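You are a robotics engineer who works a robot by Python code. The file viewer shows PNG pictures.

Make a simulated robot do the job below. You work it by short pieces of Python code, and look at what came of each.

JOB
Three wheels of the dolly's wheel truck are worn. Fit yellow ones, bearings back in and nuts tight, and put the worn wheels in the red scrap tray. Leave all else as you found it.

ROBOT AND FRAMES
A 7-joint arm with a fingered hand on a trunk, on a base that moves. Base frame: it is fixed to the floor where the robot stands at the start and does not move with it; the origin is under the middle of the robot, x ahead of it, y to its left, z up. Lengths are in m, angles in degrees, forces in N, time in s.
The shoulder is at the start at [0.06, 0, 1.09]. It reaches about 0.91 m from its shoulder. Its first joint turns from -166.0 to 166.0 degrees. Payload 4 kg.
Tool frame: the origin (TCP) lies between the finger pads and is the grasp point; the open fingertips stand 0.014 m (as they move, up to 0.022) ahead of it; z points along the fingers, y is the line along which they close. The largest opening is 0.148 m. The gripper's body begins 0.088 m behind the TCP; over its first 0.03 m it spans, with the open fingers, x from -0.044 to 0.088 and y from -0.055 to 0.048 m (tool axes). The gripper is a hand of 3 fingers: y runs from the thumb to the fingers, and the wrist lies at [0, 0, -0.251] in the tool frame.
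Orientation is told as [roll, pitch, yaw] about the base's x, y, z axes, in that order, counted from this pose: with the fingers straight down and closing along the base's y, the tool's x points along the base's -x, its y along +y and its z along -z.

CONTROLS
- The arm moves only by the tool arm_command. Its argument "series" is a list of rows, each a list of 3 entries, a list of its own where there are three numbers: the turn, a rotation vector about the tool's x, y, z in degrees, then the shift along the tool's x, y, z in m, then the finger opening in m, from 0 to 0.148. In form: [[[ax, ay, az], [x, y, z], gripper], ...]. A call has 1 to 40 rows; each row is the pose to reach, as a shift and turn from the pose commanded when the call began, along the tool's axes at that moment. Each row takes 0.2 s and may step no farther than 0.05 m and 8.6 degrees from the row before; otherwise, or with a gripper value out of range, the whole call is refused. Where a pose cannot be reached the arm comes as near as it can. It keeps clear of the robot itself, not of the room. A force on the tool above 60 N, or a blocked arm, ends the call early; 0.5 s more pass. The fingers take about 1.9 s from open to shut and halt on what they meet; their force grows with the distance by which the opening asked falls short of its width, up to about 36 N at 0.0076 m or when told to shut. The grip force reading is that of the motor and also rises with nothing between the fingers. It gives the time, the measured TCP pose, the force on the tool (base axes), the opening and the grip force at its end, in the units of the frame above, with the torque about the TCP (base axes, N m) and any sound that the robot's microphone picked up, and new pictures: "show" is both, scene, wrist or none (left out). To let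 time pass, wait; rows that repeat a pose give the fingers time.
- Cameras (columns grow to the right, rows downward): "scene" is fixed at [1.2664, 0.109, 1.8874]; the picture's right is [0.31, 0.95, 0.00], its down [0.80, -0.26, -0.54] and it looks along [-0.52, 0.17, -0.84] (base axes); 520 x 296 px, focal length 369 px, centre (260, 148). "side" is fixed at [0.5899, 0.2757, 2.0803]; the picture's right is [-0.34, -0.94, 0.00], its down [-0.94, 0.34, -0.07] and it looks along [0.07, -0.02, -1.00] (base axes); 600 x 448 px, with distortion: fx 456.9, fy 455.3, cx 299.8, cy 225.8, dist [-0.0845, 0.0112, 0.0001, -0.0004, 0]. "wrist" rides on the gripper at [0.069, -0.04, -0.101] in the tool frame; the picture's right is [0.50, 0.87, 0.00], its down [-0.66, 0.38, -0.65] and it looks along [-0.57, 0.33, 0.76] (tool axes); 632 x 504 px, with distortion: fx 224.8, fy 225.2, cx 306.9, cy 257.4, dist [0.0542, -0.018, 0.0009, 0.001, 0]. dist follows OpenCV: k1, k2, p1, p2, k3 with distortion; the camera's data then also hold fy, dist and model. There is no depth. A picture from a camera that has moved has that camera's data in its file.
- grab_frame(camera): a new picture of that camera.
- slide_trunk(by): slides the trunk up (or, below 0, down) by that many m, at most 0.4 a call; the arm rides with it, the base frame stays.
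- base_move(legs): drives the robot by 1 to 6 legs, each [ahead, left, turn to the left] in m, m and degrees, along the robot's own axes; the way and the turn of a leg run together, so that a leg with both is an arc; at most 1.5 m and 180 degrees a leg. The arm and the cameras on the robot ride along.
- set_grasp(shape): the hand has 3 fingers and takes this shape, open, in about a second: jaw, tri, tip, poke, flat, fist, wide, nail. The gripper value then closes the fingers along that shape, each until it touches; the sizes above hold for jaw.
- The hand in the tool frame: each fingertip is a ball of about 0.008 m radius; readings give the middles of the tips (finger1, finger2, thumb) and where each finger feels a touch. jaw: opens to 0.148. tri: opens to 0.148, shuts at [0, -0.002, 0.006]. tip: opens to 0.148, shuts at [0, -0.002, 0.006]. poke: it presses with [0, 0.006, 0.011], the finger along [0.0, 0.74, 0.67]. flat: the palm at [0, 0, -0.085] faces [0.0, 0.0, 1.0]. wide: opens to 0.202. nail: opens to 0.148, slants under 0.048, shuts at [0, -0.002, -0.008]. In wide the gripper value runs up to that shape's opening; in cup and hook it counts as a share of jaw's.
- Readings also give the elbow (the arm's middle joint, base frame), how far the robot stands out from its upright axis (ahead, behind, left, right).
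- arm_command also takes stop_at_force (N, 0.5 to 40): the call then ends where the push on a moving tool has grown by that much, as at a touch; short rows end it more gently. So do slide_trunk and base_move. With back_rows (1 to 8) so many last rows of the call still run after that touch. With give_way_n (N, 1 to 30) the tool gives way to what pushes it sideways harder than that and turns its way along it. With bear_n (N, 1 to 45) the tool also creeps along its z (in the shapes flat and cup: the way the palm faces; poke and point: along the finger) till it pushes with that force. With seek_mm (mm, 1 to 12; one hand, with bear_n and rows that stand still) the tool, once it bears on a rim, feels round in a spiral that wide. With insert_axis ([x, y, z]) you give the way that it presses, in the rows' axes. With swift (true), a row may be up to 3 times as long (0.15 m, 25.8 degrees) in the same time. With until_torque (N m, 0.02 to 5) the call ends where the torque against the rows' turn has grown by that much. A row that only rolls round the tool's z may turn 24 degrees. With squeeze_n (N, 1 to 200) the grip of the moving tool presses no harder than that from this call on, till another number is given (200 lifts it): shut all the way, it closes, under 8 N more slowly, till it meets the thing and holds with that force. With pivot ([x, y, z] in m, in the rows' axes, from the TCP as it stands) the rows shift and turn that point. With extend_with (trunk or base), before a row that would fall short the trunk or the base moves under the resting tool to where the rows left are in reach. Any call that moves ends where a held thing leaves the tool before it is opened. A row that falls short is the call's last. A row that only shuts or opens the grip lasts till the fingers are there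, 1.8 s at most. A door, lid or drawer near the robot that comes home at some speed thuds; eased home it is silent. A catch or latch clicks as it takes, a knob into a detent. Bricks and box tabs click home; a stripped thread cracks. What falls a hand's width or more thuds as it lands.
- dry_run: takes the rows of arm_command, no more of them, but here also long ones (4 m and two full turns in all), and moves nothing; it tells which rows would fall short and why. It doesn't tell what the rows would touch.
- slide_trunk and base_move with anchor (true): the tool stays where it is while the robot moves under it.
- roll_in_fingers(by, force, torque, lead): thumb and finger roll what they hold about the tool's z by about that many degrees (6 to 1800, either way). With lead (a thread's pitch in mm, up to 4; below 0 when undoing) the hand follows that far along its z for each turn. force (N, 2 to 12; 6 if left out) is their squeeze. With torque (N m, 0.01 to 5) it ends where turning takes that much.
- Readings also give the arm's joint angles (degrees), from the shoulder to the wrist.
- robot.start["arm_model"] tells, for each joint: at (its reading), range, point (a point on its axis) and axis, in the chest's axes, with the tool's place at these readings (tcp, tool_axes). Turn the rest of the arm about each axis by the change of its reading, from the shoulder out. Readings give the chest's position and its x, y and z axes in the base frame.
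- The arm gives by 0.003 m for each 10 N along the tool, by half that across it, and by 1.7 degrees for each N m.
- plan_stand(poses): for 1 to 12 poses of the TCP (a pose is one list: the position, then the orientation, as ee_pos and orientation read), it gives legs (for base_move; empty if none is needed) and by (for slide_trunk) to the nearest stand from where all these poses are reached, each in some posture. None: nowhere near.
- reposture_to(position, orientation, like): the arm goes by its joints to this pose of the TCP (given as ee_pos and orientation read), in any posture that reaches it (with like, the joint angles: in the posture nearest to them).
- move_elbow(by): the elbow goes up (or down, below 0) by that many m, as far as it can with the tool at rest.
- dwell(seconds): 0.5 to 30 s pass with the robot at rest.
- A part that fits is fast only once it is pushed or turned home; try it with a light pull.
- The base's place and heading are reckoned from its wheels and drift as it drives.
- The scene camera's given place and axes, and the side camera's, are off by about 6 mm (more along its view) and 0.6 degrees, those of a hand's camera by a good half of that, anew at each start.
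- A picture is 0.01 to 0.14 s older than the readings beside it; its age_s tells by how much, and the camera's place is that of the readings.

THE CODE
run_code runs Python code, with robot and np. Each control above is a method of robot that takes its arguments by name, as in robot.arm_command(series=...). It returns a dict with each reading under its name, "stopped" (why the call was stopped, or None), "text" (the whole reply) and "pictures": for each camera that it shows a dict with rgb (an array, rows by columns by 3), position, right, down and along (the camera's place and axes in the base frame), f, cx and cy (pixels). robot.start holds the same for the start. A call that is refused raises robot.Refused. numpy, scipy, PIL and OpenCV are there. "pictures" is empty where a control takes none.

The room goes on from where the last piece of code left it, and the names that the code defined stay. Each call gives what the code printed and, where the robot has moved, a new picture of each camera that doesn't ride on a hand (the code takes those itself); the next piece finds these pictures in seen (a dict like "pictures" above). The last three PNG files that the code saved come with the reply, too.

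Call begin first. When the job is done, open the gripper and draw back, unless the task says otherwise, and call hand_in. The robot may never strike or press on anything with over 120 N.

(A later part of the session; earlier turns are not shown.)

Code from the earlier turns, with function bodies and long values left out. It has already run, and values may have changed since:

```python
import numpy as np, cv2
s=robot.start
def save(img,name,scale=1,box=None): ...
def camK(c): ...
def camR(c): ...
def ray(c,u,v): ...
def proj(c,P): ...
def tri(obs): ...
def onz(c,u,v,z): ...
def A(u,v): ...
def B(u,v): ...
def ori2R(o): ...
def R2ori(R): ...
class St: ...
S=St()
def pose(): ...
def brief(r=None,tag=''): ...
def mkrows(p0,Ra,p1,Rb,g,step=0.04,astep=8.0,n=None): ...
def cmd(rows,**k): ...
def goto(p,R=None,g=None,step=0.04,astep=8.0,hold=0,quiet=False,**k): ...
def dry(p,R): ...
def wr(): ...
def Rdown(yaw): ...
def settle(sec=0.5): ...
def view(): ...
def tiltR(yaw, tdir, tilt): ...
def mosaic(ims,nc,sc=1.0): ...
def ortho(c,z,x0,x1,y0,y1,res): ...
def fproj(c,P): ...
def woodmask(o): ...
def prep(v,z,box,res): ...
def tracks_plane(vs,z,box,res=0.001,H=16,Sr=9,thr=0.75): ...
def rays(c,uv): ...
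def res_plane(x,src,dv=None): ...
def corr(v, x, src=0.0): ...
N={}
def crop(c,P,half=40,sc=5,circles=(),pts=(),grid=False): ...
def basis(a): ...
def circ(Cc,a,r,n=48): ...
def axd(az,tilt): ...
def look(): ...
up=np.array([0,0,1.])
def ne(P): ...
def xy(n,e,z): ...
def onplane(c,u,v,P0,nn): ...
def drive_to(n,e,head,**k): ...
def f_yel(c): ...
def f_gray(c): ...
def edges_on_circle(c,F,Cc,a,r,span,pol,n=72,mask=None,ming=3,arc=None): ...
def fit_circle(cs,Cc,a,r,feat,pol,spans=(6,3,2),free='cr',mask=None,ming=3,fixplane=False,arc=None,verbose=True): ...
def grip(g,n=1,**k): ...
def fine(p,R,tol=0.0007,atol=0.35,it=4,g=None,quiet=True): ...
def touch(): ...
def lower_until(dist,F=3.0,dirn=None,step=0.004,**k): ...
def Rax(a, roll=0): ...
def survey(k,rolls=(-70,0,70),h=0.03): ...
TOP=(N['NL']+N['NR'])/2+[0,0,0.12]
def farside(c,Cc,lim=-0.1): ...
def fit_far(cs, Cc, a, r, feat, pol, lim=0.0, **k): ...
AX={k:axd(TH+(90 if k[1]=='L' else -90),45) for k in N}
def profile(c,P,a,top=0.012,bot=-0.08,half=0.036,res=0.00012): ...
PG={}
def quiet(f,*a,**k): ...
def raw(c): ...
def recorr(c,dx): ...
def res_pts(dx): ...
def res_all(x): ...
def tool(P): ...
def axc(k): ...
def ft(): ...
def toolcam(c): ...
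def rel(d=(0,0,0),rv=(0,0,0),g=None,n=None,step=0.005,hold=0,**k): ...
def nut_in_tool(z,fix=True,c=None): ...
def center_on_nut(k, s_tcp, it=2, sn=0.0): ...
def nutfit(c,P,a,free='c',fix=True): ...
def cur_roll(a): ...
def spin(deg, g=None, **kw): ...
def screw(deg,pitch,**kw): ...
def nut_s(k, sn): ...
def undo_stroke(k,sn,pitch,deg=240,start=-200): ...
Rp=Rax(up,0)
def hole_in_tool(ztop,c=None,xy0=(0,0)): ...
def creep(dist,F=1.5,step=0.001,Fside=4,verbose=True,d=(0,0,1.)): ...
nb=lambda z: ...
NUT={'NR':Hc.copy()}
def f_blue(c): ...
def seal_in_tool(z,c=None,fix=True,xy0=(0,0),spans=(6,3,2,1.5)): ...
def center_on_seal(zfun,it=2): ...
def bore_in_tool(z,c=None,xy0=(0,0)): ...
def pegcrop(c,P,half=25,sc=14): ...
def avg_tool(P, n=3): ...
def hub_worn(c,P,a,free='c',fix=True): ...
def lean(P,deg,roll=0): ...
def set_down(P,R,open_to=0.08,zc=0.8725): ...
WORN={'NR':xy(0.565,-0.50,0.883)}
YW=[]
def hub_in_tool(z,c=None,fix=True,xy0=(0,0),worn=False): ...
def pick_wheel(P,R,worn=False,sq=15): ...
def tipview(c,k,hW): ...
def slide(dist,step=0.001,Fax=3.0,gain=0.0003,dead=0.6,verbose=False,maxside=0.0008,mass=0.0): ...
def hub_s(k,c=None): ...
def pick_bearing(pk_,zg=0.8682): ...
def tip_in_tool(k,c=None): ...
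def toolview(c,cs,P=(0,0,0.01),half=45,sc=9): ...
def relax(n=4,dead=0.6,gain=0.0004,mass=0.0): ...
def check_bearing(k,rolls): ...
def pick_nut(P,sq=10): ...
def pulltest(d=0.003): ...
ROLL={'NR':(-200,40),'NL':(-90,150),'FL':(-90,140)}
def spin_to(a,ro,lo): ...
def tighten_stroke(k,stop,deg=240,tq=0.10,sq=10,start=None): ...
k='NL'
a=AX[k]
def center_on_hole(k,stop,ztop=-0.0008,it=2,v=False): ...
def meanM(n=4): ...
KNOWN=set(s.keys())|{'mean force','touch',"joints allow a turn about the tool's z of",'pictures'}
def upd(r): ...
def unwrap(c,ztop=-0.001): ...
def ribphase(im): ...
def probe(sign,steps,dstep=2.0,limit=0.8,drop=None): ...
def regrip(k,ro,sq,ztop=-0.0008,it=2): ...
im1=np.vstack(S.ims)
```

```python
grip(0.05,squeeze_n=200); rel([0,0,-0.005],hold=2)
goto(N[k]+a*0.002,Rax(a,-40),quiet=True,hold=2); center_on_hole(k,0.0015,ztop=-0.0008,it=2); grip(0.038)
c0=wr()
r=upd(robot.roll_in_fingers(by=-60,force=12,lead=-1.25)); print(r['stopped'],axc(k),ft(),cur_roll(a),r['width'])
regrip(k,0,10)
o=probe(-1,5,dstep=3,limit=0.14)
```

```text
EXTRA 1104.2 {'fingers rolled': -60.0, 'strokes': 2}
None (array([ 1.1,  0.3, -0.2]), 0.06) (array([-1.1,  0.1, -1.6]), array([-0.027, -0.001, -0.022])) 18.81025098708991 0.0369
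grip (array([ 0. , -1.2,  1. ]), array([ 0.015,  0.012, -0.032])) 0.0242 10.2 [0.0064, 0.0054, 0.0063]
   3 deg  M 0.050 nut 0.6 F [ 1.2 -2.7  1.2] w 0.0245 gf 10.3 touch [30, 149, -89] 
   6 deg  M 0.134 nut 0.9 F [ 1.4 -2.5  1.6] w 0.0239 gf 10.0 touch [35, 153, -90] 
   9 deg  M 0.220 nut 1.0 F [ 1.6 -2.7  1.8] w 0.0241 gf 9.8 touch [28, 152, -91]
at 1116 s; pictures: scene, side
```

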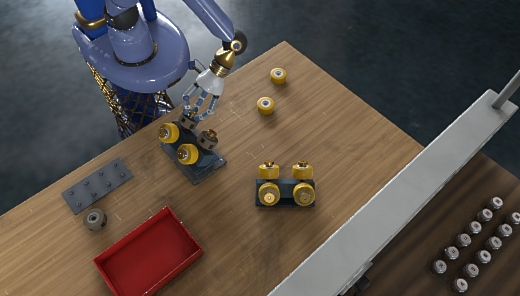

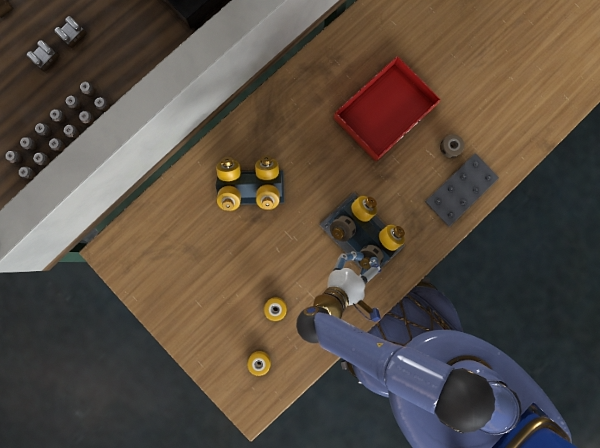

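```python
def jerk(k,sign,deg,sq,ro=0,rows=2,ztop=-0.0008,push=0.0):
    regrip(k,ro,sq,ztop); i0=unwrap(wr()); p0=ribphase(i0)[0]
    r=rel([0,0,push],rv=[0,0,sign*deg],n=rows,pivot=[0,0.0005,0]); f=ft(); c=wr(); i1=unwrap(c); p1=ribphase(i1)[0]
    tc=r.get('touch') or [None]*3
    print('stroke',sign*deg,'sq',sq,'M %.3f'%(-sign*f[1][2]),'F',f[0],'w',r['width'],'nut turned (mod 15) %.1f'%((deg+sign*(p1-p0)+3)%15-3),[None if t is None else round(float(np.degrees(np.arctan2(t[1],t[0])))) for t in tc],r['stopped'] or '')
    grip(0.044)
    return -sign*f[1][2]
for sq,dg in((20,14),(28,16)):
    m=jerk(k,-1,dg,sq)
    if m<0.15: break
```

```text
grip (array([-1.5, -1. ,  1.8]), array([ 0.015,  0.004, -0.025])) 0.0253 19.9 [0.0052, 0.0046, 0.005]
stroke -14 sq 20 M 0.225 F [ 2.  -1.9  1.8] w 0.025 nut turned (mod 15) 0.3 [45, 157, -95] 
grip (array([-0.1, -1. ,  0.8]), array([-0.002,  0.015,  0.017])) 0.0261 19.9 [0.0046, 0.0058, 0.0045]
stroke -16 sq 28 M 0.070 F [ 0.7 -2.7  1.7] w 0.026 nut turned (mod 15) -0.6 [43, 158, -88]
at 1133 s; pictures: scene, side
```

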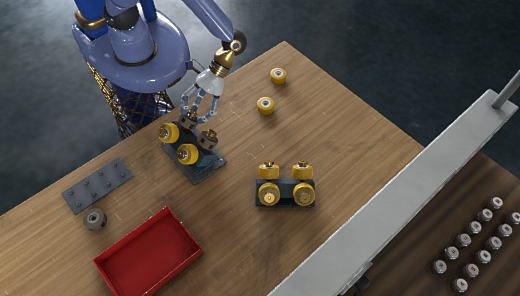

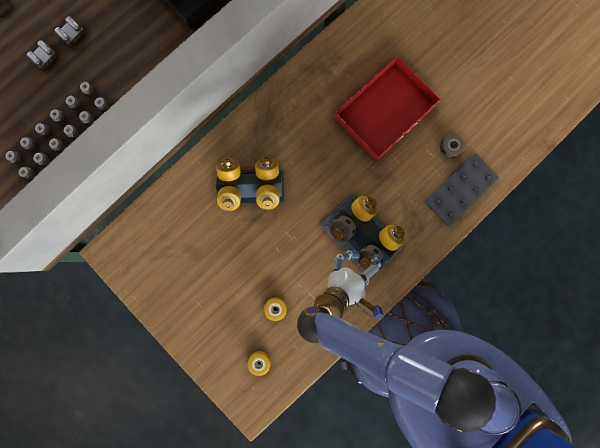

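```python
regrip(k,0,200)
o=probe(-1,10,dstep=2,limit=0.8,drop=0.08)
im1=np.vstack(S.ims)
grip(0.046)
save(im1,'a.png',0.7)
```

```text
grip (array([-0.9, -1.8,  1.7]), array([ 0.02 , -0.055, -0.033])) 0.0254 35.9 [0.0051, 0.0047, 0.0044]
   2 deg  M 0.028 nut 0.4 F [-0.7 -2.5  1.1] w 0.0254 gf 36.0 touch [35, 147, -88] 
   4 deg  M 0.096 nut 0.6 F [ 1.9 -2.9  0.9] w 0.0255 gf 36.0 touch [36, 148, -93] 
   6 deg  M 0.192 nut 0.4 F [-0.9 -2.8  2.2] w 0.0255 gf 35.8 touch [38, 154, -90] 
   8 deg  M 0.290 nut 2.3 F [ 1.2 -2.2  0.9] w 0.0255 gf 35.9 touch [38, 147, -93] 
  10 deg  M 0.015 nut 2.3 F [-19.2  -8.1   3.9] w 0.0183 gf 35.5 touch [None, 70, -79] 
grip lost
at 1149 s; pictures: scene, side, a.png
```

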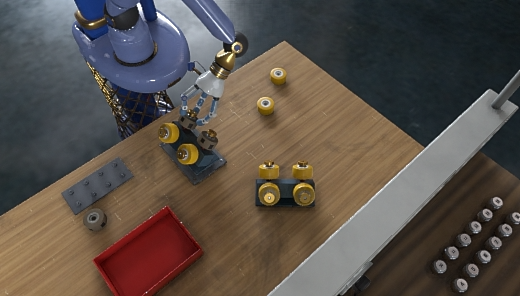

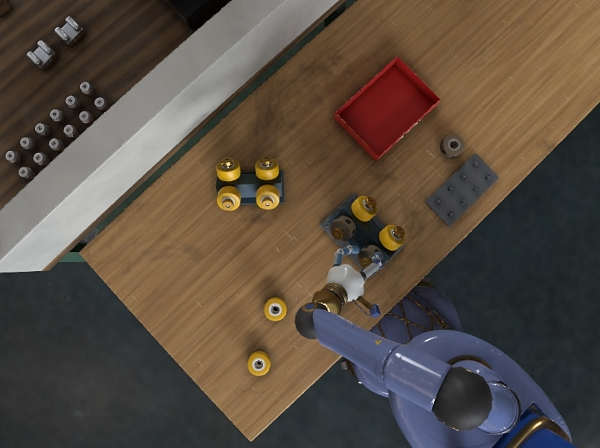

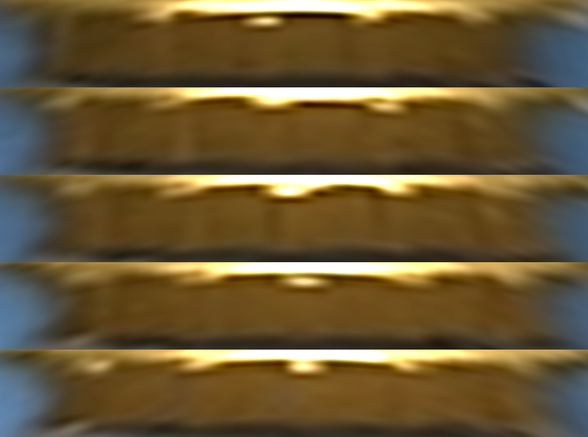

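```python
rel([0,0,-0.004],hold=2)
regrip(k,0,10)
o=probe(-1,6,dstep=3,limit=0.2)
```

```text
grip (array([-1. ,  0.2,  0.2]), array([-0.029, -0.006, -0.023])) 0.0259 9.8 [0.006, 0.0055, 0.0048]
   3 deg  M 0.033 nut -0.2 F [-1.6  0.5  1.2] w 0.0253 gf 9.8 touch [35, 149, -95] 
   6 deg  M 0.102 nut -0.2 F [-0.5  0.3 -0.3] w 0.0253 gf 10.1 touch [35, 153, -91] 
   9 deg  M 0.005 nut -3.6 F [-2.1  0.4  0.8] w 0.026 gf 10.1 touch [25, 144, -90] 
  12 deg  M 0.002 nut -3.8 F [-1.8 -0.1  1.3] w 0.026 gf 10.0 touch [33, 147, -93] 
  15 deg  M 0.041 nut -1.9 F [-0.2 -0.3  0.2] w 0.0258 gf 9.9 touch [32, 145, -95] 
  18 deg  M 0.047 nut 1.4 F [-2.2 -0.8  1.3] w 0.0258 gf 10.5 touch [34, 145, -94]
at 1165 s; pictures: scene, side
```

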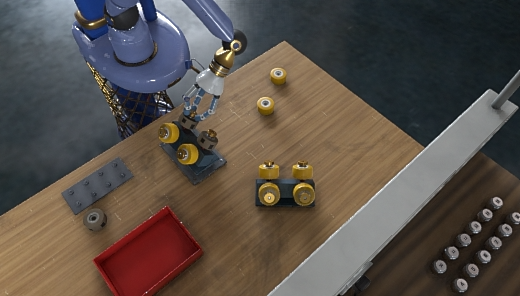

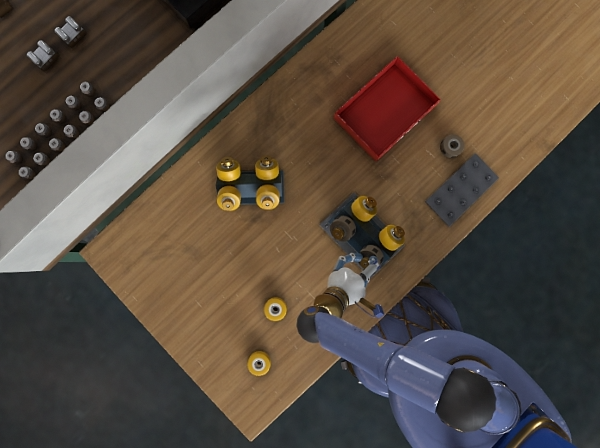

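```python
def undo_all(k,sn=0.0002,maxn=8):
    a=AX[k]; lo,hi=ROLL[k]; tot=0
    for i in range(maxn):
        grip(0.044); spin_to(a,lo,lo)
        goto(N[k]+a*(sn+0.001),Rax(a,lo),quiet=True,hold=2); center_on_hole(k,0.0015+sn)
        grip(0.0,squeeze_n=9);grip(0.0,3);f0=ft(); S.zgrip=axc(k)[0][2]/1000-(0.0015+sn)
        r=screw(-(hi-lo),0.00125,pivot=[0,0.0005,0]); rel(hold=2,n=1); sn+=0.00125*(hi-lo)/360; tot+=hi-lo
        print(tot,'grip',f0[0],'end',ft(),r['width'],r['stopped'],axc(k)[0])
        if r['stopped'] or S.r['width']<0.021: return None
        if tot>700:
            df,f1=pulltest()
            if df<1.5 and f1<1.5: print('free'); return tot
            rel([0,0,0.003],step=0.001)
    return None
tot=undo_all(k)
save(toolview(wr(),[],(0,0,0.003),55,6),'a.png'); print(touch())
```

```text
240 grip [-0.8  1.2  0.3] end (array([1.4, 0.4, 1.2]), array([-0.036, -0.002,  0.053])) 0.0251 None [-0.1  1.8  2.3]
480 grip [0.3 2.3 1.4] end (array([ 1.9, -1.5,  0.7]), array([ 0.033, -0.013, -0.006])) 0.0237 None [1.2 0.9 2.2]
720 grip [-0.8  0.   0.1] end (array([-0.9,  0.7, -0.8]), array([ 0.018, -0.005,  0.055])) 0.0249 None [1.1 0.7 3.3]
  pull: F -0.8 -> 5.3 0.0246 None
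960 grip [-0.5 -2.2 -0.6] end (array([ 1.7, -4. ,  0.8]), array([-0.006, -0.004,  0.007])) 0.0221 None [-0.2  1.   4.5]
  pull: F 0.8 -> 5.0 0.0222 None
1200 grip [0.  0.4 0.2] end (array([-0. , -1.8, -0.6]), array([ 0.013, -0.001,  0.039])) 0.0248 None [0.4 0.5 4.4]
  pull: F -0.6 -> 5.9 0.0252 None
1440 grip [ 0.4 -0.2 -0.2] end (array([ 0.2, -0. , -0.1]), array([ 0.023,  0.037, -0.004])) 0.024 None [-0.7  0.   5.6]
  pull: F -0.1 -> 0.8 0.0235 None
free
{'fingertips': [[0.0171, 0.0101, 0.0066], [-0.0174, 0.0106, 0.0057], [-0.0002, -0.0198, 0.0063]], 'touch': [[0.0129, 0.007, 0.0061], [-0.0135, 0.0071, 0.0065], [0.0008, -0.0132, 0.0065]]}
at 1269 s; pictures: scene, side, a.png
```

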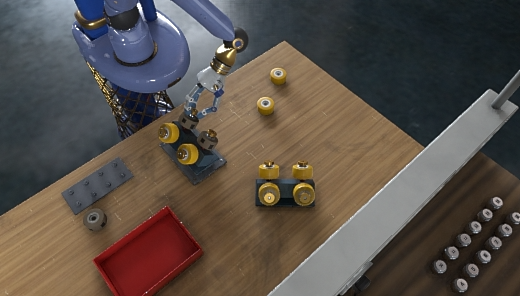

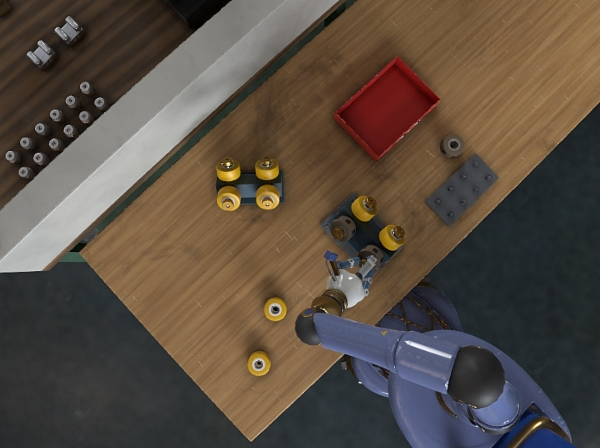

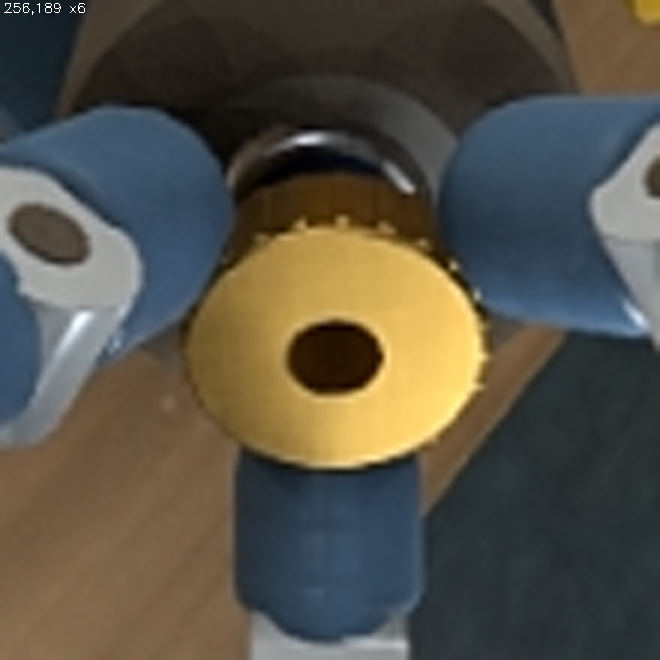

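```python
def circum(P):
    P=np.array(P)[:,:2]; A_=2*(P[1:]-P[0]); b=(P[1:]**2).sum(1)-(P[0]**2).sum(); return np.linalg.solve(A_,b)
def held_center(kind,z0,n=5):
    cs=[]
    for i in range(n): rel(n=1); cs.append(circum(S.r['touch']))
    cc=np.mean(cs,0); c=wr(); h=(hole_in_tool(z0,c,cc) if kind=='nut' else bore_in_tool(z0,c,cc))[0]
    o_=toolcam(c)['position']; d=(h-o_)/(h-o_)[2]; dz=(cc-h[:2])@d[:2]/(d[:2]@d[:2])
    print('touch centre',np.round(cc*1000,1),'camera',np.round(h*1000,1),'dz %.1f'%(dz*1000))
    return h+d*dz*0.6
def carry_L_to_peg(k,P,h,gentle=False):
    kw=dict(step=0.025,astep=5) if gentle else {}
    goto(N[k]+AX[k]*0.07,Rax(AX[k],20),quiet=True,**kw); goto(TOP,Rax(up,0),quiet=True,**kw); goto(P+[0,0,0.12],Rp,quiet=True,**kw)
slide(-0.012,step=0.002,Fax=2.5); rel([0,0,-0.03],step=0.006)
hN=held_center('nut',0.0)
spin_to(a,20,-90)
carry_L_to_peg(k,PG['B1'],hN); hN=held_center('nut',0.0)
goto(PG['B1']+[0,0,0.042]-Rp@np.r_[hN[:2],0],Rp,step=0.02,quiet=True)
c=look();print(tool(PG['B1']),hN)
save(mosaic([crop(c,PG['B1'],70,5),pegcrop(c,PG['B1'])],2),'a.png')
```

```text
slide -12.0 mm hit False [(-0.2, -0.4, 0.6), (-0.4, -0.2, 0.3), (-0.2, 0.1, 0.4), (-0.3, -0.3, 0.5)] w 0.0235
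touch centre [-0.3  0.4] camera [-1.3  0.8  0. ] dz -1.3
touch centre [-0.2  0.2] camera [-0.9  0.6  0. ] dz -1.0
[-0.0018 -0.0003  0.0434] [-0.0005  0.0003 -0.0006]
at 1287 s; pictures: scene, side, a.png
```

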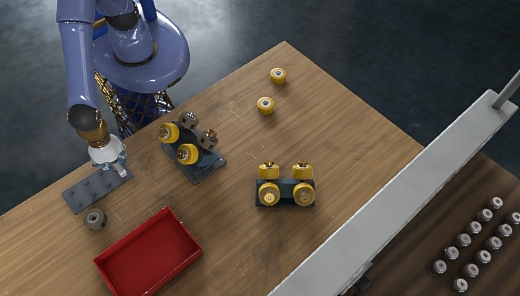

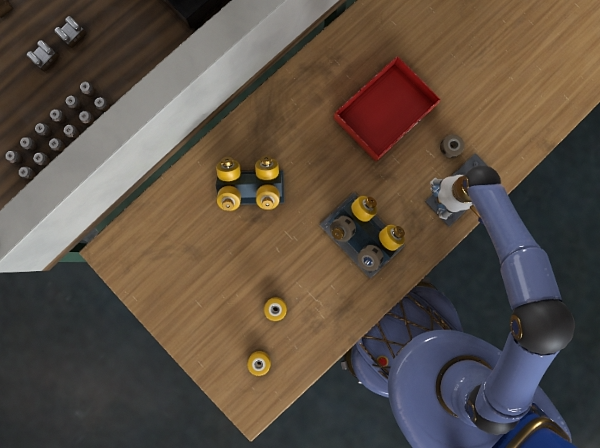

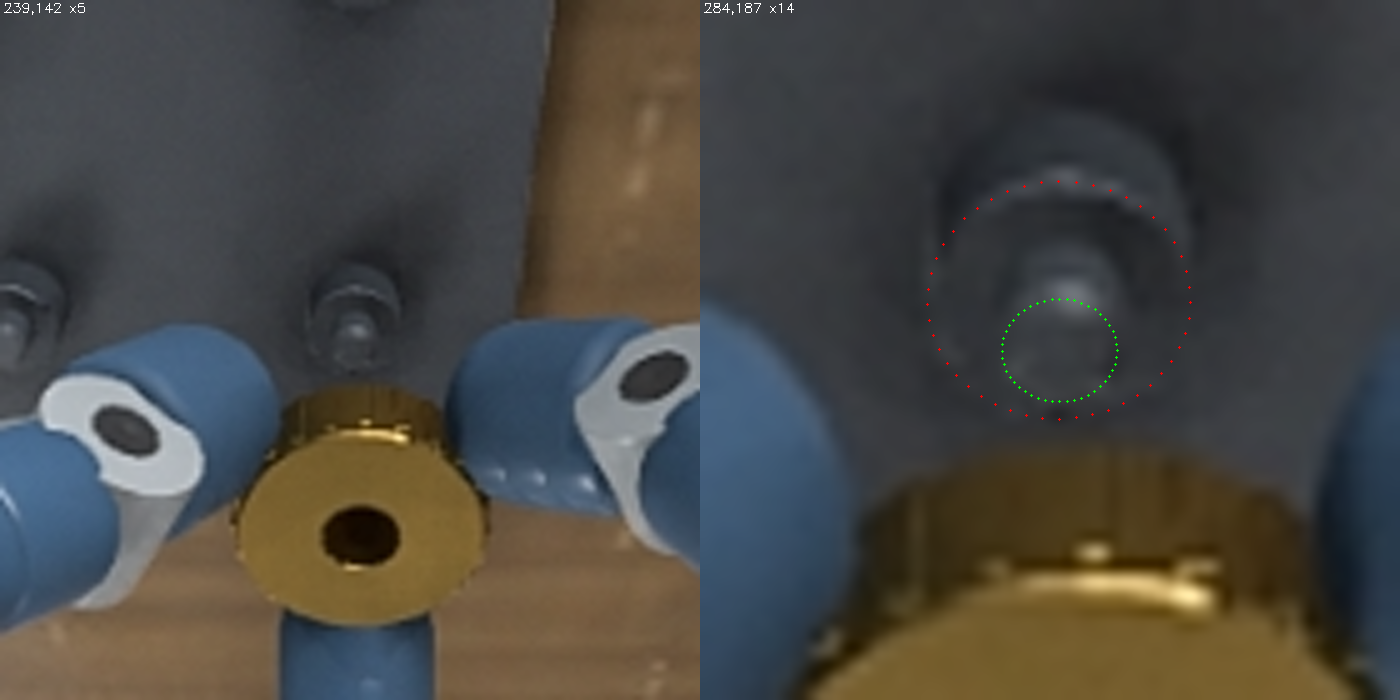

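```python
def insert(depthfun,travel,Fax=1.5,tol=0.0025,mass=0.0,dirs=None,gain=0.0004,dead=0.6):
    # depthfun(): distance still to go, by the readings
    offs=dirs or [(0.0012*np.cos(t),0.0012*np.sin(t)) for t in np.radians([-30,150,60,-120,15,195,105,-75])]+[(0.0024*np.cos(t),0.0024*np.sin(t)) for t in np.radians(np.arange(-30,330,45))]
    cur=np.zeros(2)
    for j,o_ in enumerate([None]+offs):
        if o_ is not None:
            rel([0,0,-0.003],hold=2); rel([*(np.array(o_)-cur),0],hold=3); cur=np.array(o_); travel=depthfun()+0.004
        hit,d=slide(travel,Fax=Fax,gain=gain,mass=mass,dead=dead)
        if hit and depthfun()>tol:
            f=ft()[0]-pose()[1].T@np.array([0,0,-mass])
            if np.linalg.norm(f[:2])>0.9:
                relax(3,mass=mass); hit,d=slide(depthfun()+0.004,Fax=Fax+0.5,gain=gain,mass=mass,dead=dead)
        print('  try',j,'left %.1f mm'%(depthfun()*1000))
        if hit and depthfun()<tol: return True
        if not hit: return False
    return False
rel([-0.0009,-0.0008,0.026],step=0.004,hold=3); print(tool(PG['B1']))
ok=insert(lambda:pose()[0][2]-0.8764,0.014); print(ok)
c=look(); save(crop(c,PG['B1'],50,7),'a.png')
```

```text
[-0.0003  0.0007  0.0179]
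slide 9.0 mm hit True [(-0.4, -0.1, 0.4), (0.2, -0.2, 0.8), (-0.3, 0.2, 0.3), (0.4, -0.1, -2.1)] w 0.0231
  try 0 left 1.1 mm
True
at 1298 s; pictures: scene, side, a.png
```

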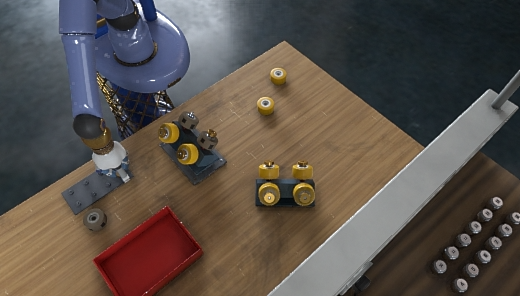

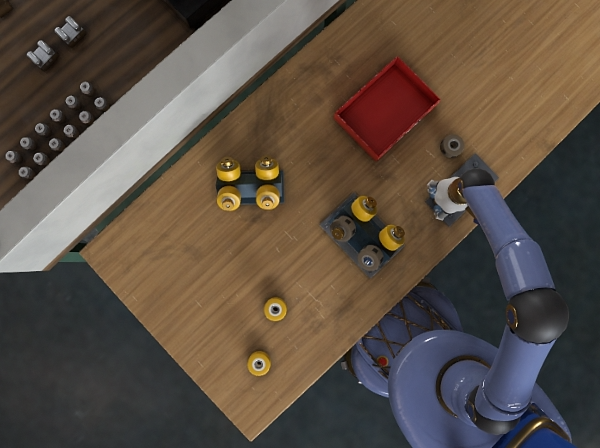

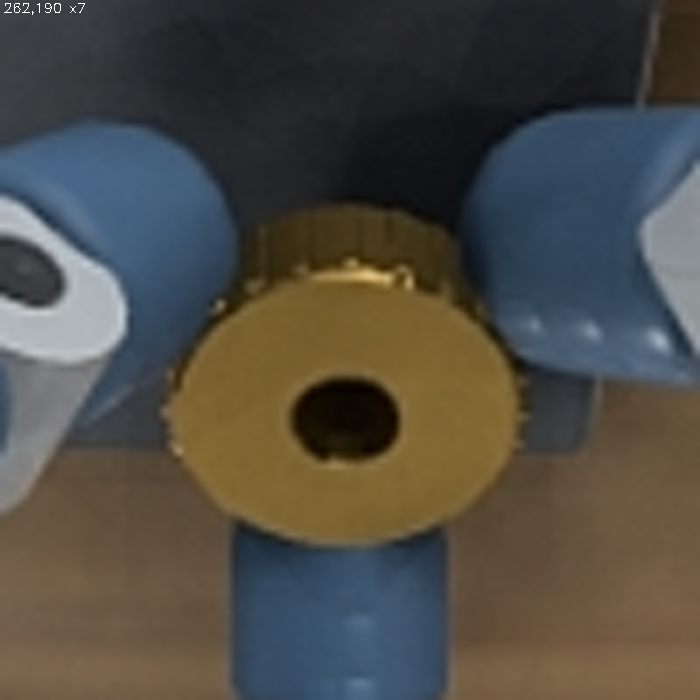

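```python
def leave_nut():
    rel([0,0,-0.0006],hold=2); grip(0.045); rel([0,0,-0.025],step=0.007); c=look(); t=tool(NUT['NR'])
    print('nut on peg',hole_in_tool(t[2],c,t[:2]),t); goto(PG['B1']+[0,0,0.12],Rp,quiet=True); return c
def go_axle(k,ro,s_=0.05,**kw):
    if k[1]=='L': goto(TOP,Rax(up,0),quiet=True,**kw)
    goto(N[k]+AX[k]*max(s_,0.07),Rax(AX[k],ro),quiet=True,**kw)
def pinch_bearing(k,ro):
    a=AX[k];R=Rax(a,ro)
    upd(robot.set_grasp(shape='nail')); S.g=0.148; grip(0.034)
    goto(N[k]+a*0.012,R,step=0.015,quiet=True,hold=2)
    zf=lambda:axc(k)[0][2]/1000+0.0128
    t=tool(N[k]-a*0.0128); q=seal_in_tool(zf(),xy0=t[:2]); print('seal',q,t); assert np.linalg.norm(q-t)<0.004
    rel([q[0],q[1],0.016],step=0.004,hold=3)
    center_on_seal(zf,1); rel([0,0,0.006],step=0.003,hold=3); center_on_seal(zf,1)
    hit,d=creep(0.012,1.8); assert hit
    print(axc(k),touch()); rel([0,0,-0.0015],hold=2); center_on_seal(lambda:-0.0012,3)
    r=cmd([[[0,0,0],[0,0,0],S.g]]*3,bear_n=3); print(ft(),axc(k))
    r=cmd([[[0,0,0],[0,0,0],0.0]]*8,bear_n=3,squeeze_n=5); print(ft(),axc(k),r['width'],r['grasp_force'],touch())
    c1=wr(); slide(-0.007,verbose=True); c2=wr(); print(S.r['width'],touch(),bore_in_tool(-0.0025,c1),bore_in_tool(-0.0025,c2))
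    return mosaic([crop(toolcam(c),[0,0,0],45,7) for c in(c1,c2)],2)
c0=leave_nut(); go_axle(k,30)
save(pinch_bearing(k,30),'a.png')
```

```text
nut on peg (array([-0.0005,  0.0013,  0.0248]), np.float64(0.0045405537030924654)) [-0.0002  0.0016  0.0248]
seal [-0.0004  0.0004  0.0246] [ 0.0005 -0.001   0.0246]
seal in tool [-0.4  0.1  9.9] [ 0.5 -0.5  8.4]
seal in tool [ 0.2 -0.3  3.3] [ 0.9 -0.7  2.2]
creep 8 steps, hit True [(0.9634, 0.3, -0.1, 0.1), (0.9646, -0.2, 0.0, -0.3), (0.9626, -0.0, -0.0, 0.1), (0.9624, -0.5, 0.3, -0.2), (0.9611, 0.3, 0.3, -0.8), (0.9605, -0.4, -0.1, -2.9)]
(array([ -0.3,   1.4, -16.4]), 0.11) {'fingertips': [[0.0219, 0.0125, -0.0078], [-0.0229, 0.0122, -0.0076], [-0.0001, -0.025, -0.0085]], 'touch': [[0.0181, 0.0097, -0.0001], [-0.0181, 0.0101, 0.0002], [0.0004, -0.0251, -0.0001]]}
seal in tool [-0.4 -0.  -1.2] [ 1.9 -1.6 -5. ]
seal in tool [-0.2 -0.2 -1.2] [ 2.1 -1.8 -5.1]
(array([ 0.5,  0.6, -2.1]), array([-0.041, -0.011, -0.003])) (array([  0.1,  -0.1, -15.5]), 0.27)
(array([ 0.2,  0.8, -3. ]), array([-0.028,  0.052, -0.009])) (array([ -0. ,  -0.4, -15.7]), 0.27) 0.0158 4.7 {'fingertips': [[0.0139, 0.0086, -0.0077], [-0.0143, 0.0078, -0.0076], [0.0001, -0.016, -0.008]], 'touch': [[0.0101, 0.0064, -0.0008], [-0.0085, 0.0052, -0.0013], [0.001, -0.0115, -0.0016]]}
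slide -7.0 mm hit False [(-0.1, 0.9, -1.3), (-0.0, 0.1, 0.1), (0.7, 1.4, 0.1), (0.8, 0.4, 0.2), (-0.2, 0.7, 0.5), (0.9, 0.1, 0.1), (1.0, 0.9, 0.5)] w 0.0161
0.0161 {'fingertips': [[0.0133, 0.0071, -0.0076], [-0.0142, 0.0082, -0.0075], [0.0, -0.0168, -0.0075]], 'touch': [[0.0099, 0.0053, -0.0014], [-0.0098, 0.0052, -0.0009], [0.0012, -0.0121, -0.0013]]} (array([-0.0008, -0.0003, -0.0025]), np.float64(0.006343478140871237)) (array([-0.0012, -0.0012, -0.0025]), np.float64(0.006334950950374331))
at 1336 s; pictures: scene, side, a.png
```

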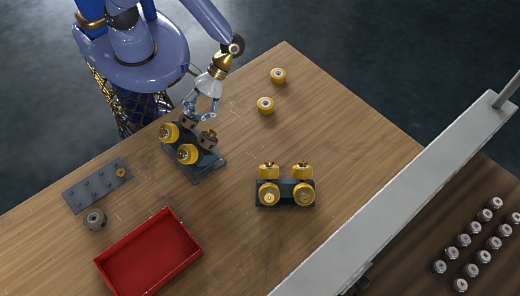

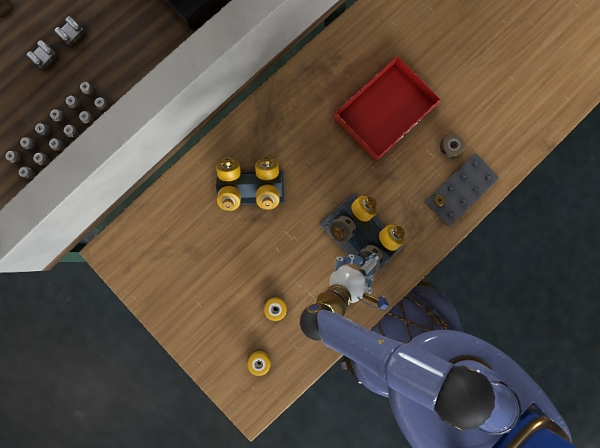

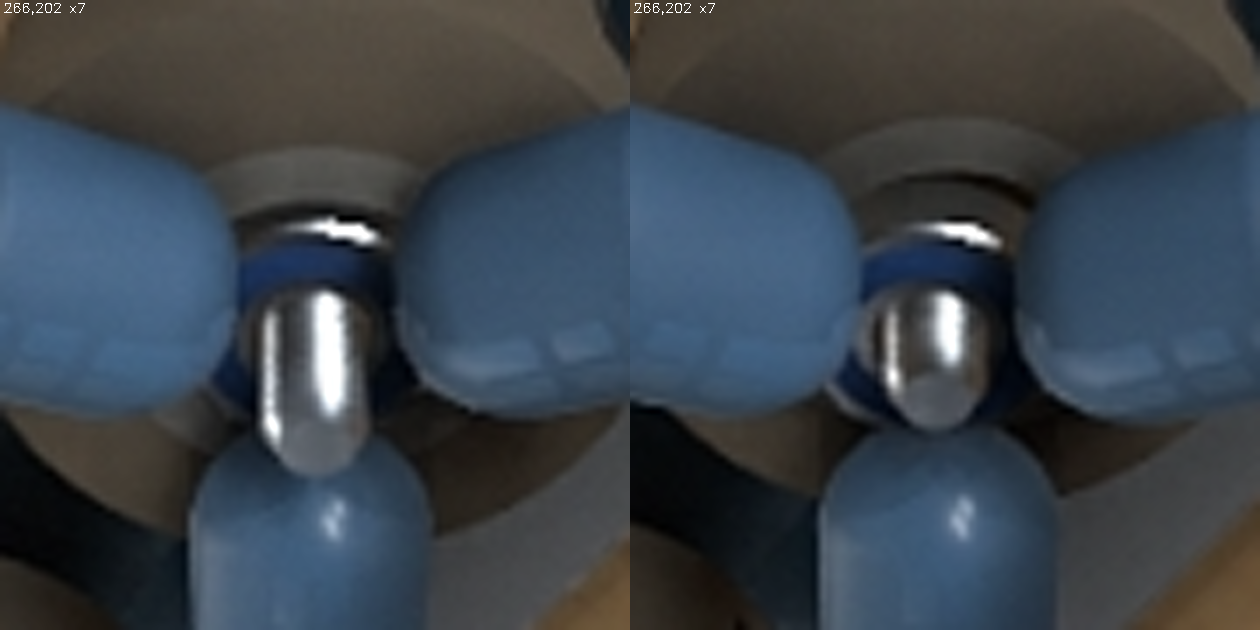

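```python
PG['A3']=PG['A3']+[0.0013,0.0021,0]
def bearing_to_peg(k):
    slide(-0.016,Fax=2.0); rel([0,0,-0.02],step=0.004); print(S.r['width'],touch())
    carry_L_to_peg(k,PG['A3'],None,gentle=True)
    goto(PG['A3']+[0,0,0.06],Rp,step=0.02,quiet=True)
    h=held_center('brg',-0.0025)
    goto(PG['A3']+[0,0,0.024]-Rp@np.r_[h[:2],0],Rp,step=0.012,quiet=True)
    c=look(); print(tool(PG['A3']),h)
    save(mosaic([crop(c,PG['A3'],70,5),pegcrop(c,PG['A3'])],2),'a.png'); return h
hB=bearing_to_peg(k)
```

```text
slide -16.0 mm hit False [(0.4, 0.4, 0.1), (-0.0, -0.1, 0.1), (0.0, 0.1, -0.2), (0.1, 0.1, -0.1)] w 0.0158
0.0158 {'fingertips': [[0.0128, 0.0062, -0.008], [-0.0137, 0.0076, -0.0081], [0.0005, -0.0158, -0.0076]], 'touch': [[0.0089, 0.0052, -0.0002], [-0.0096, 0.0045, -0.0009], [-0.0013, -0.0111, -0.0015]]}
touch centre [-0.1 -1.2] camera [-0.2 -1.2 -2.5] dz -0.1
[-0.002  -0.0002  0.0215] [-0.0002 -0.0013 -0.0026]
at 1364 s; pictures: scene, side, a.png
```

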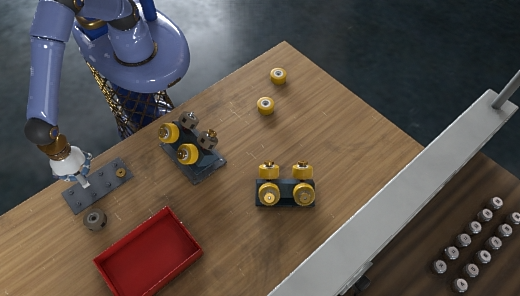

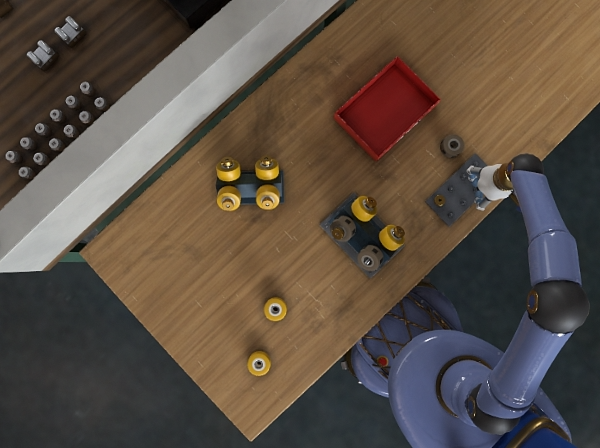

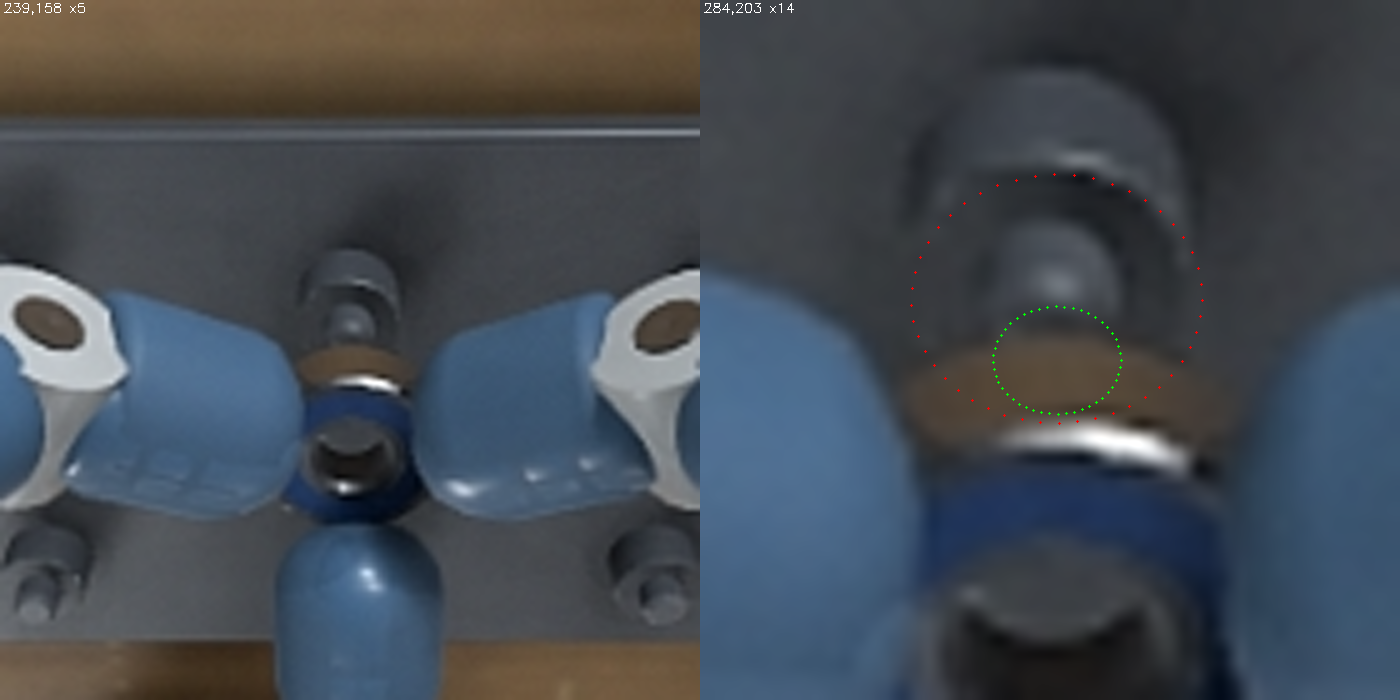

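```python
rel([-0.00135,0.0004,0.0135],step=0.004,hold=3); print(tool(PG['A3']))
ok=insert(lambda:pose()[0][2]-0.868,0.012,Fax=1.2); print(ok,touch())
c=look(); save(mosaic([crop(c,PG['A3'],70,5),pegcrop(c,PG['A3'])],2),'a.png')
```

```text
[-0.     -0.0009  0.0084]
slide 9.0 mm hit True [(0.7, -0.2, -0.6), (0.5, -0.4, -0.5), (0.4, -0.1, -0.6), (0.3, 0.3, -2.4)] w 0.0161
  try 0 left 1.6 mm
True {'fingertips': [[0.0122, 0.0072, -0.0078], [-0.0141, 0.007, -0.0074], [0.0002, -0.0167, -0.0078]], 'touch': [[0.0093, 0.0057, -0.001], [-0.0092, 0.005, -0.0009], [-0.0009, -0.0122, -0.0009]]}
at 1374 s; pictures: scene, side, a.png
```

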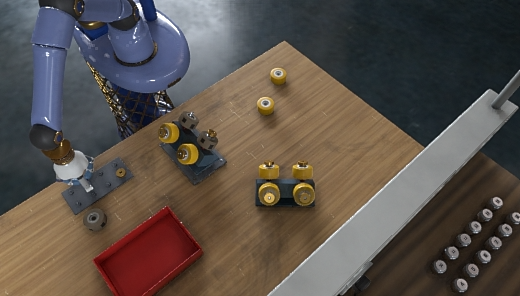

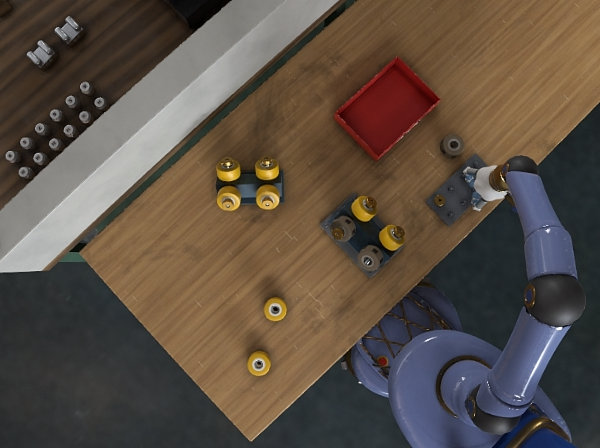

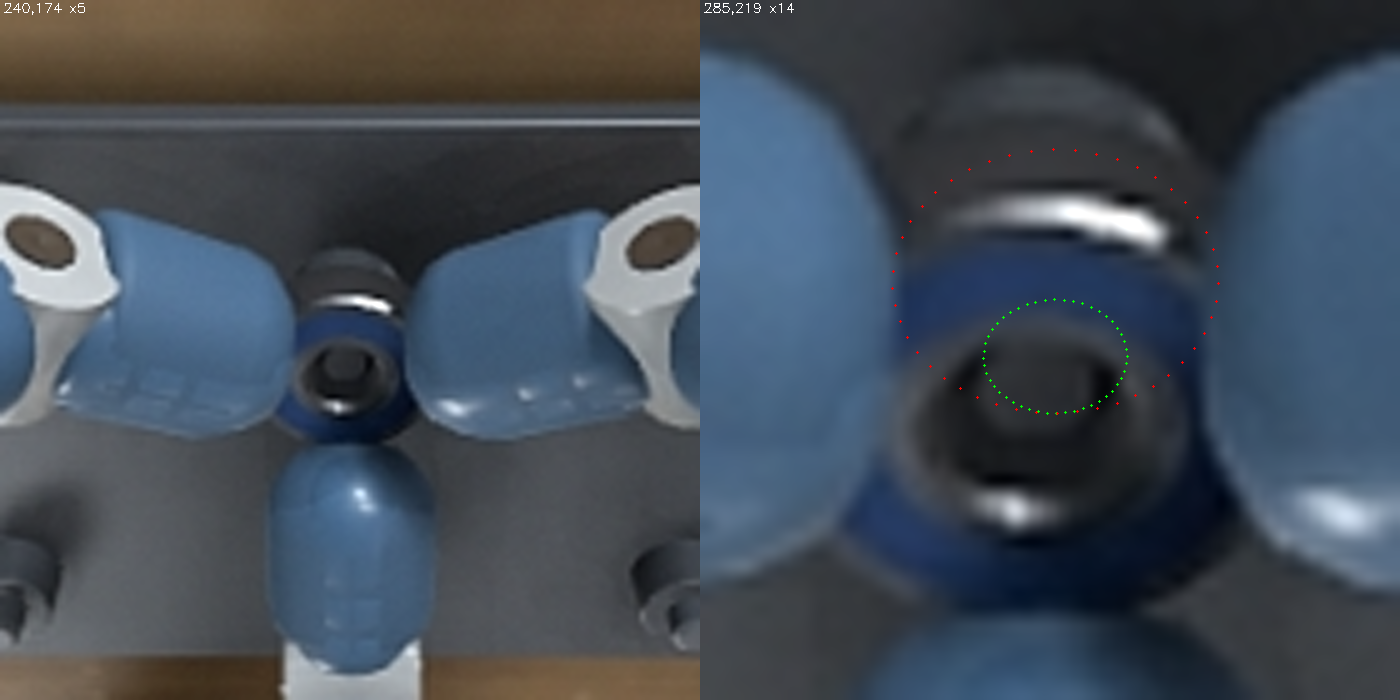

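```python
def leave_bearing():
    rel([0,0,-0.0005],hold=2); grip(0.036); rel([0,0,-0.025],step=0.006); c=look(); goto(PG['A3']+[0,0,0.12],Rp,quiet=True); return c
def pull_wheel(k,ro):
    a=AX[k];R=Rax(a,ro)
    upd(robot.set_grasp(shape='tri')); S.g=0.148; grip(0.085)
    go_axle(k,ro); goto(N[k]+a*0.008,R,step=0.015,quiet=True,hold=2)
    for i in range(2):
        t=tool(N[k]-0.015*a); q=hub_in_tool(t[2],xy0=t[:2],worn=True); print('hub',np.round(q*1000,1),np.round(t*1000,1)); assert np.linalg.norm(q-t)<0.005
        t=(t+q)/2; r=rel([t[0],t[1],0.017 if i==0 else t[2]+0.0107],step=0.004,stop_at_force=4); assert not r['stopped']; settle()
    grip(0.0,squeeze_n=12); grip(0.0,3); print(ft(),S.r['width'],touch(),axc(k)); assert 0.05<S.r['width']<0.06
    hit,d=slide(-0.008,Fax=3,mass=0.8,dead=0.9,verbose=True); assert not hit
    hit,d=slide(-0.036,step=0.004,Fax=3,mass=0.8,dead=1.0); assert not hit
    c=look(); print(axc(k)); return c
c0=leave_bearing(); c1=pull_wheel(k,30)
save(mosaic([crop(c0,PG['A3'],90,4),crop(toolcam(c1),[0,0,0.03],90,4)],2),'a.png')
```

```text
hub [-0.3  3.6 23.3] [-0.6  1.8 23.3]
hub [1.1 0.5 6.6] [ 0.9 -1.9  6.6]
(array([-0. , -1.1,  0.9]), array([-0.   ,  0.028,  0.028])) 0.0533 {'fingertips': [[0.0299, 0.0185, 0.0061], [-0.0316, 0.0184, 0.0054], [-0.0002, -0.0348, 0.0065]], 'touch': [[0.0263, 0.0152, 0.0055], [-0.0272, 0.0152, 0.0052], [-0.0007, -0.0287, 0.0061]]} (array([ -1.1,   0.8, -25.4]), 0.15)
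slide -8.0 mm hit False [(0.9, -0.9, 0.2), (0.2, -0.1, -0.4), (1.2, 0.1, 0.2), (-0.1, 0.0, -0.6), (0.1, 0.0, 0.0), (0.0, 0.3, 0.1), (0.2, 0.3, 0.1), (-0.1, -0.1, -0.3)] w 0.0529
slide -36.0 mm hit False [(-0.2, 0.1, -0.4), (-0.2, -0.2, 0.1), (-0.1, 0.0, 0.5), (0.0, -0.3, -0.1)] w 0.0531
(array([ 0.3,  0.7, 18.6]), 0.2)
at 1410 s; pictures: scene, side, a.png
```

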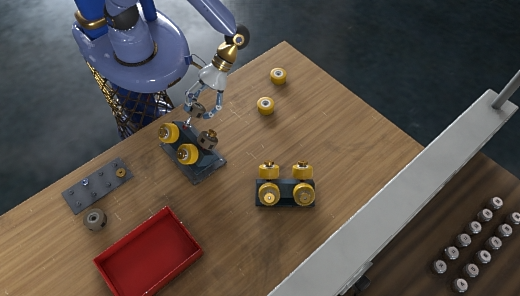

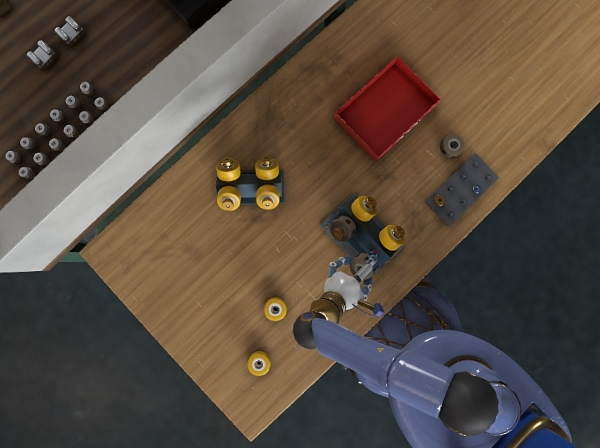

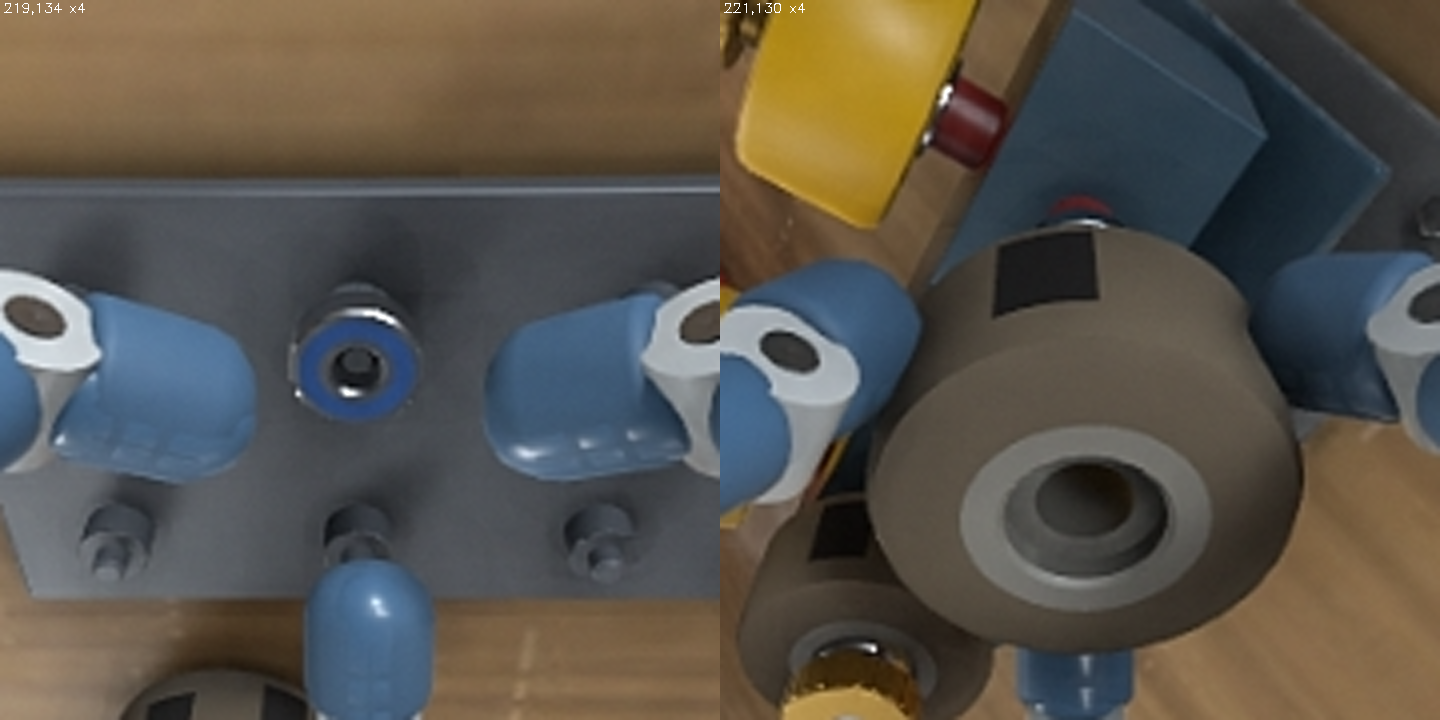

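```python
def park_worn(k,P):
    rel([0,0,-0.02],step=0.004,stop_at_force=4); rel([0,0,-0.04],step=0.01)
    goto(TOP+[0,0,0.02],Rax(up,0),quiet=True); goto([P[0],P[1],1.05],Rax(up,-60),quiet=True)
    WORN[k]=P; return set_down(P,Rax(up,-60))
def survey_axle(k,rolls):
    a=AX[k]; go_axle(k,rolls[0]); L=[]
    for ro in rolls:
        goto(N[k]+a*0.012,Rax(a,ro),quiet=True); L.append(look())
    IB,_,r_=fit_circle(L,N[k]-a*0.0425,a,0.0095,f_blue,-1,spans=(4,2,1.5),ming=5); print((IB-N[k])@a,(IB-N[k])-a*((IB-N[k])@a))
    goto(N[k]+a*0.07,Rax(a,rolls[-1]),quiet=True)
    return mosaic([crop(c,N[k]-0.03*a,50,6,[(IB,a,r_),(N[k],a,0.0028)]) for c in L],3)
print(park_worn(k,xy(0.605,-0.41,0.883)))
goto(pose()[0]+[0,0,0.08],Rax(up,-30),quiet=True)
save(survey_axle(k,(-50,130,40)),'a.png')
goto(YW[1]+[0,0,0.16],Rax(up,20),quiet=True)
zt,c=pick_wheel(YW[1],Rax(up,20))
```

```text
creep 10 steps, hit True [(0.8773, -0.1, 0.1, 0.7), (0.875, 0.3, -0.0, 0.7), (0.8747, -0.1, 0.2, 1.0), (0.8742, -0.1, 0.1, 0.8), (0.8725, 0.2, -0.0, 0.9), (0.8716, -0.2, -0.3, -1.0)]
True
circle [0.5165 0.077  0.9421] axis [-0.262   0.6568  0.7071] r 0.0094 n [60, 60, 59] med px 0.27
-0.04314482438055491 [-0.0005  0.0003 -0.0004]
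hub [ 2.1  0.1 19.6] [ 1.4 -0.9 19.6]
hub [0.1 0.7 5.3] [-1.9  0.5  5.3]
(array([-0. ,  0.1, -0.2]), array([ 0.022, -0.006, -0.01 ])) 0.0552 {'fingertips': [[0.03, 0.0188, 0.0051], [-0.0311, 0.018, 0.0047], [0.0004, -0.0339, 0.0046]], 'touch': [[0.0251, 0.0148, 0.005], [-0.0269, 0.0149, 0.0049], [-0.0003, -0.0277, 0.005]]} -0.011597668672417644
in hand [-0.0009  0.001  -0.0116] [-0.0004  0.0007 -0.0123] (array([0.2, 0.3, 1.1]), array([-0.006, -0.022,  0.01 ]))
at 1463 s; pictures: scene, side, a.png
```

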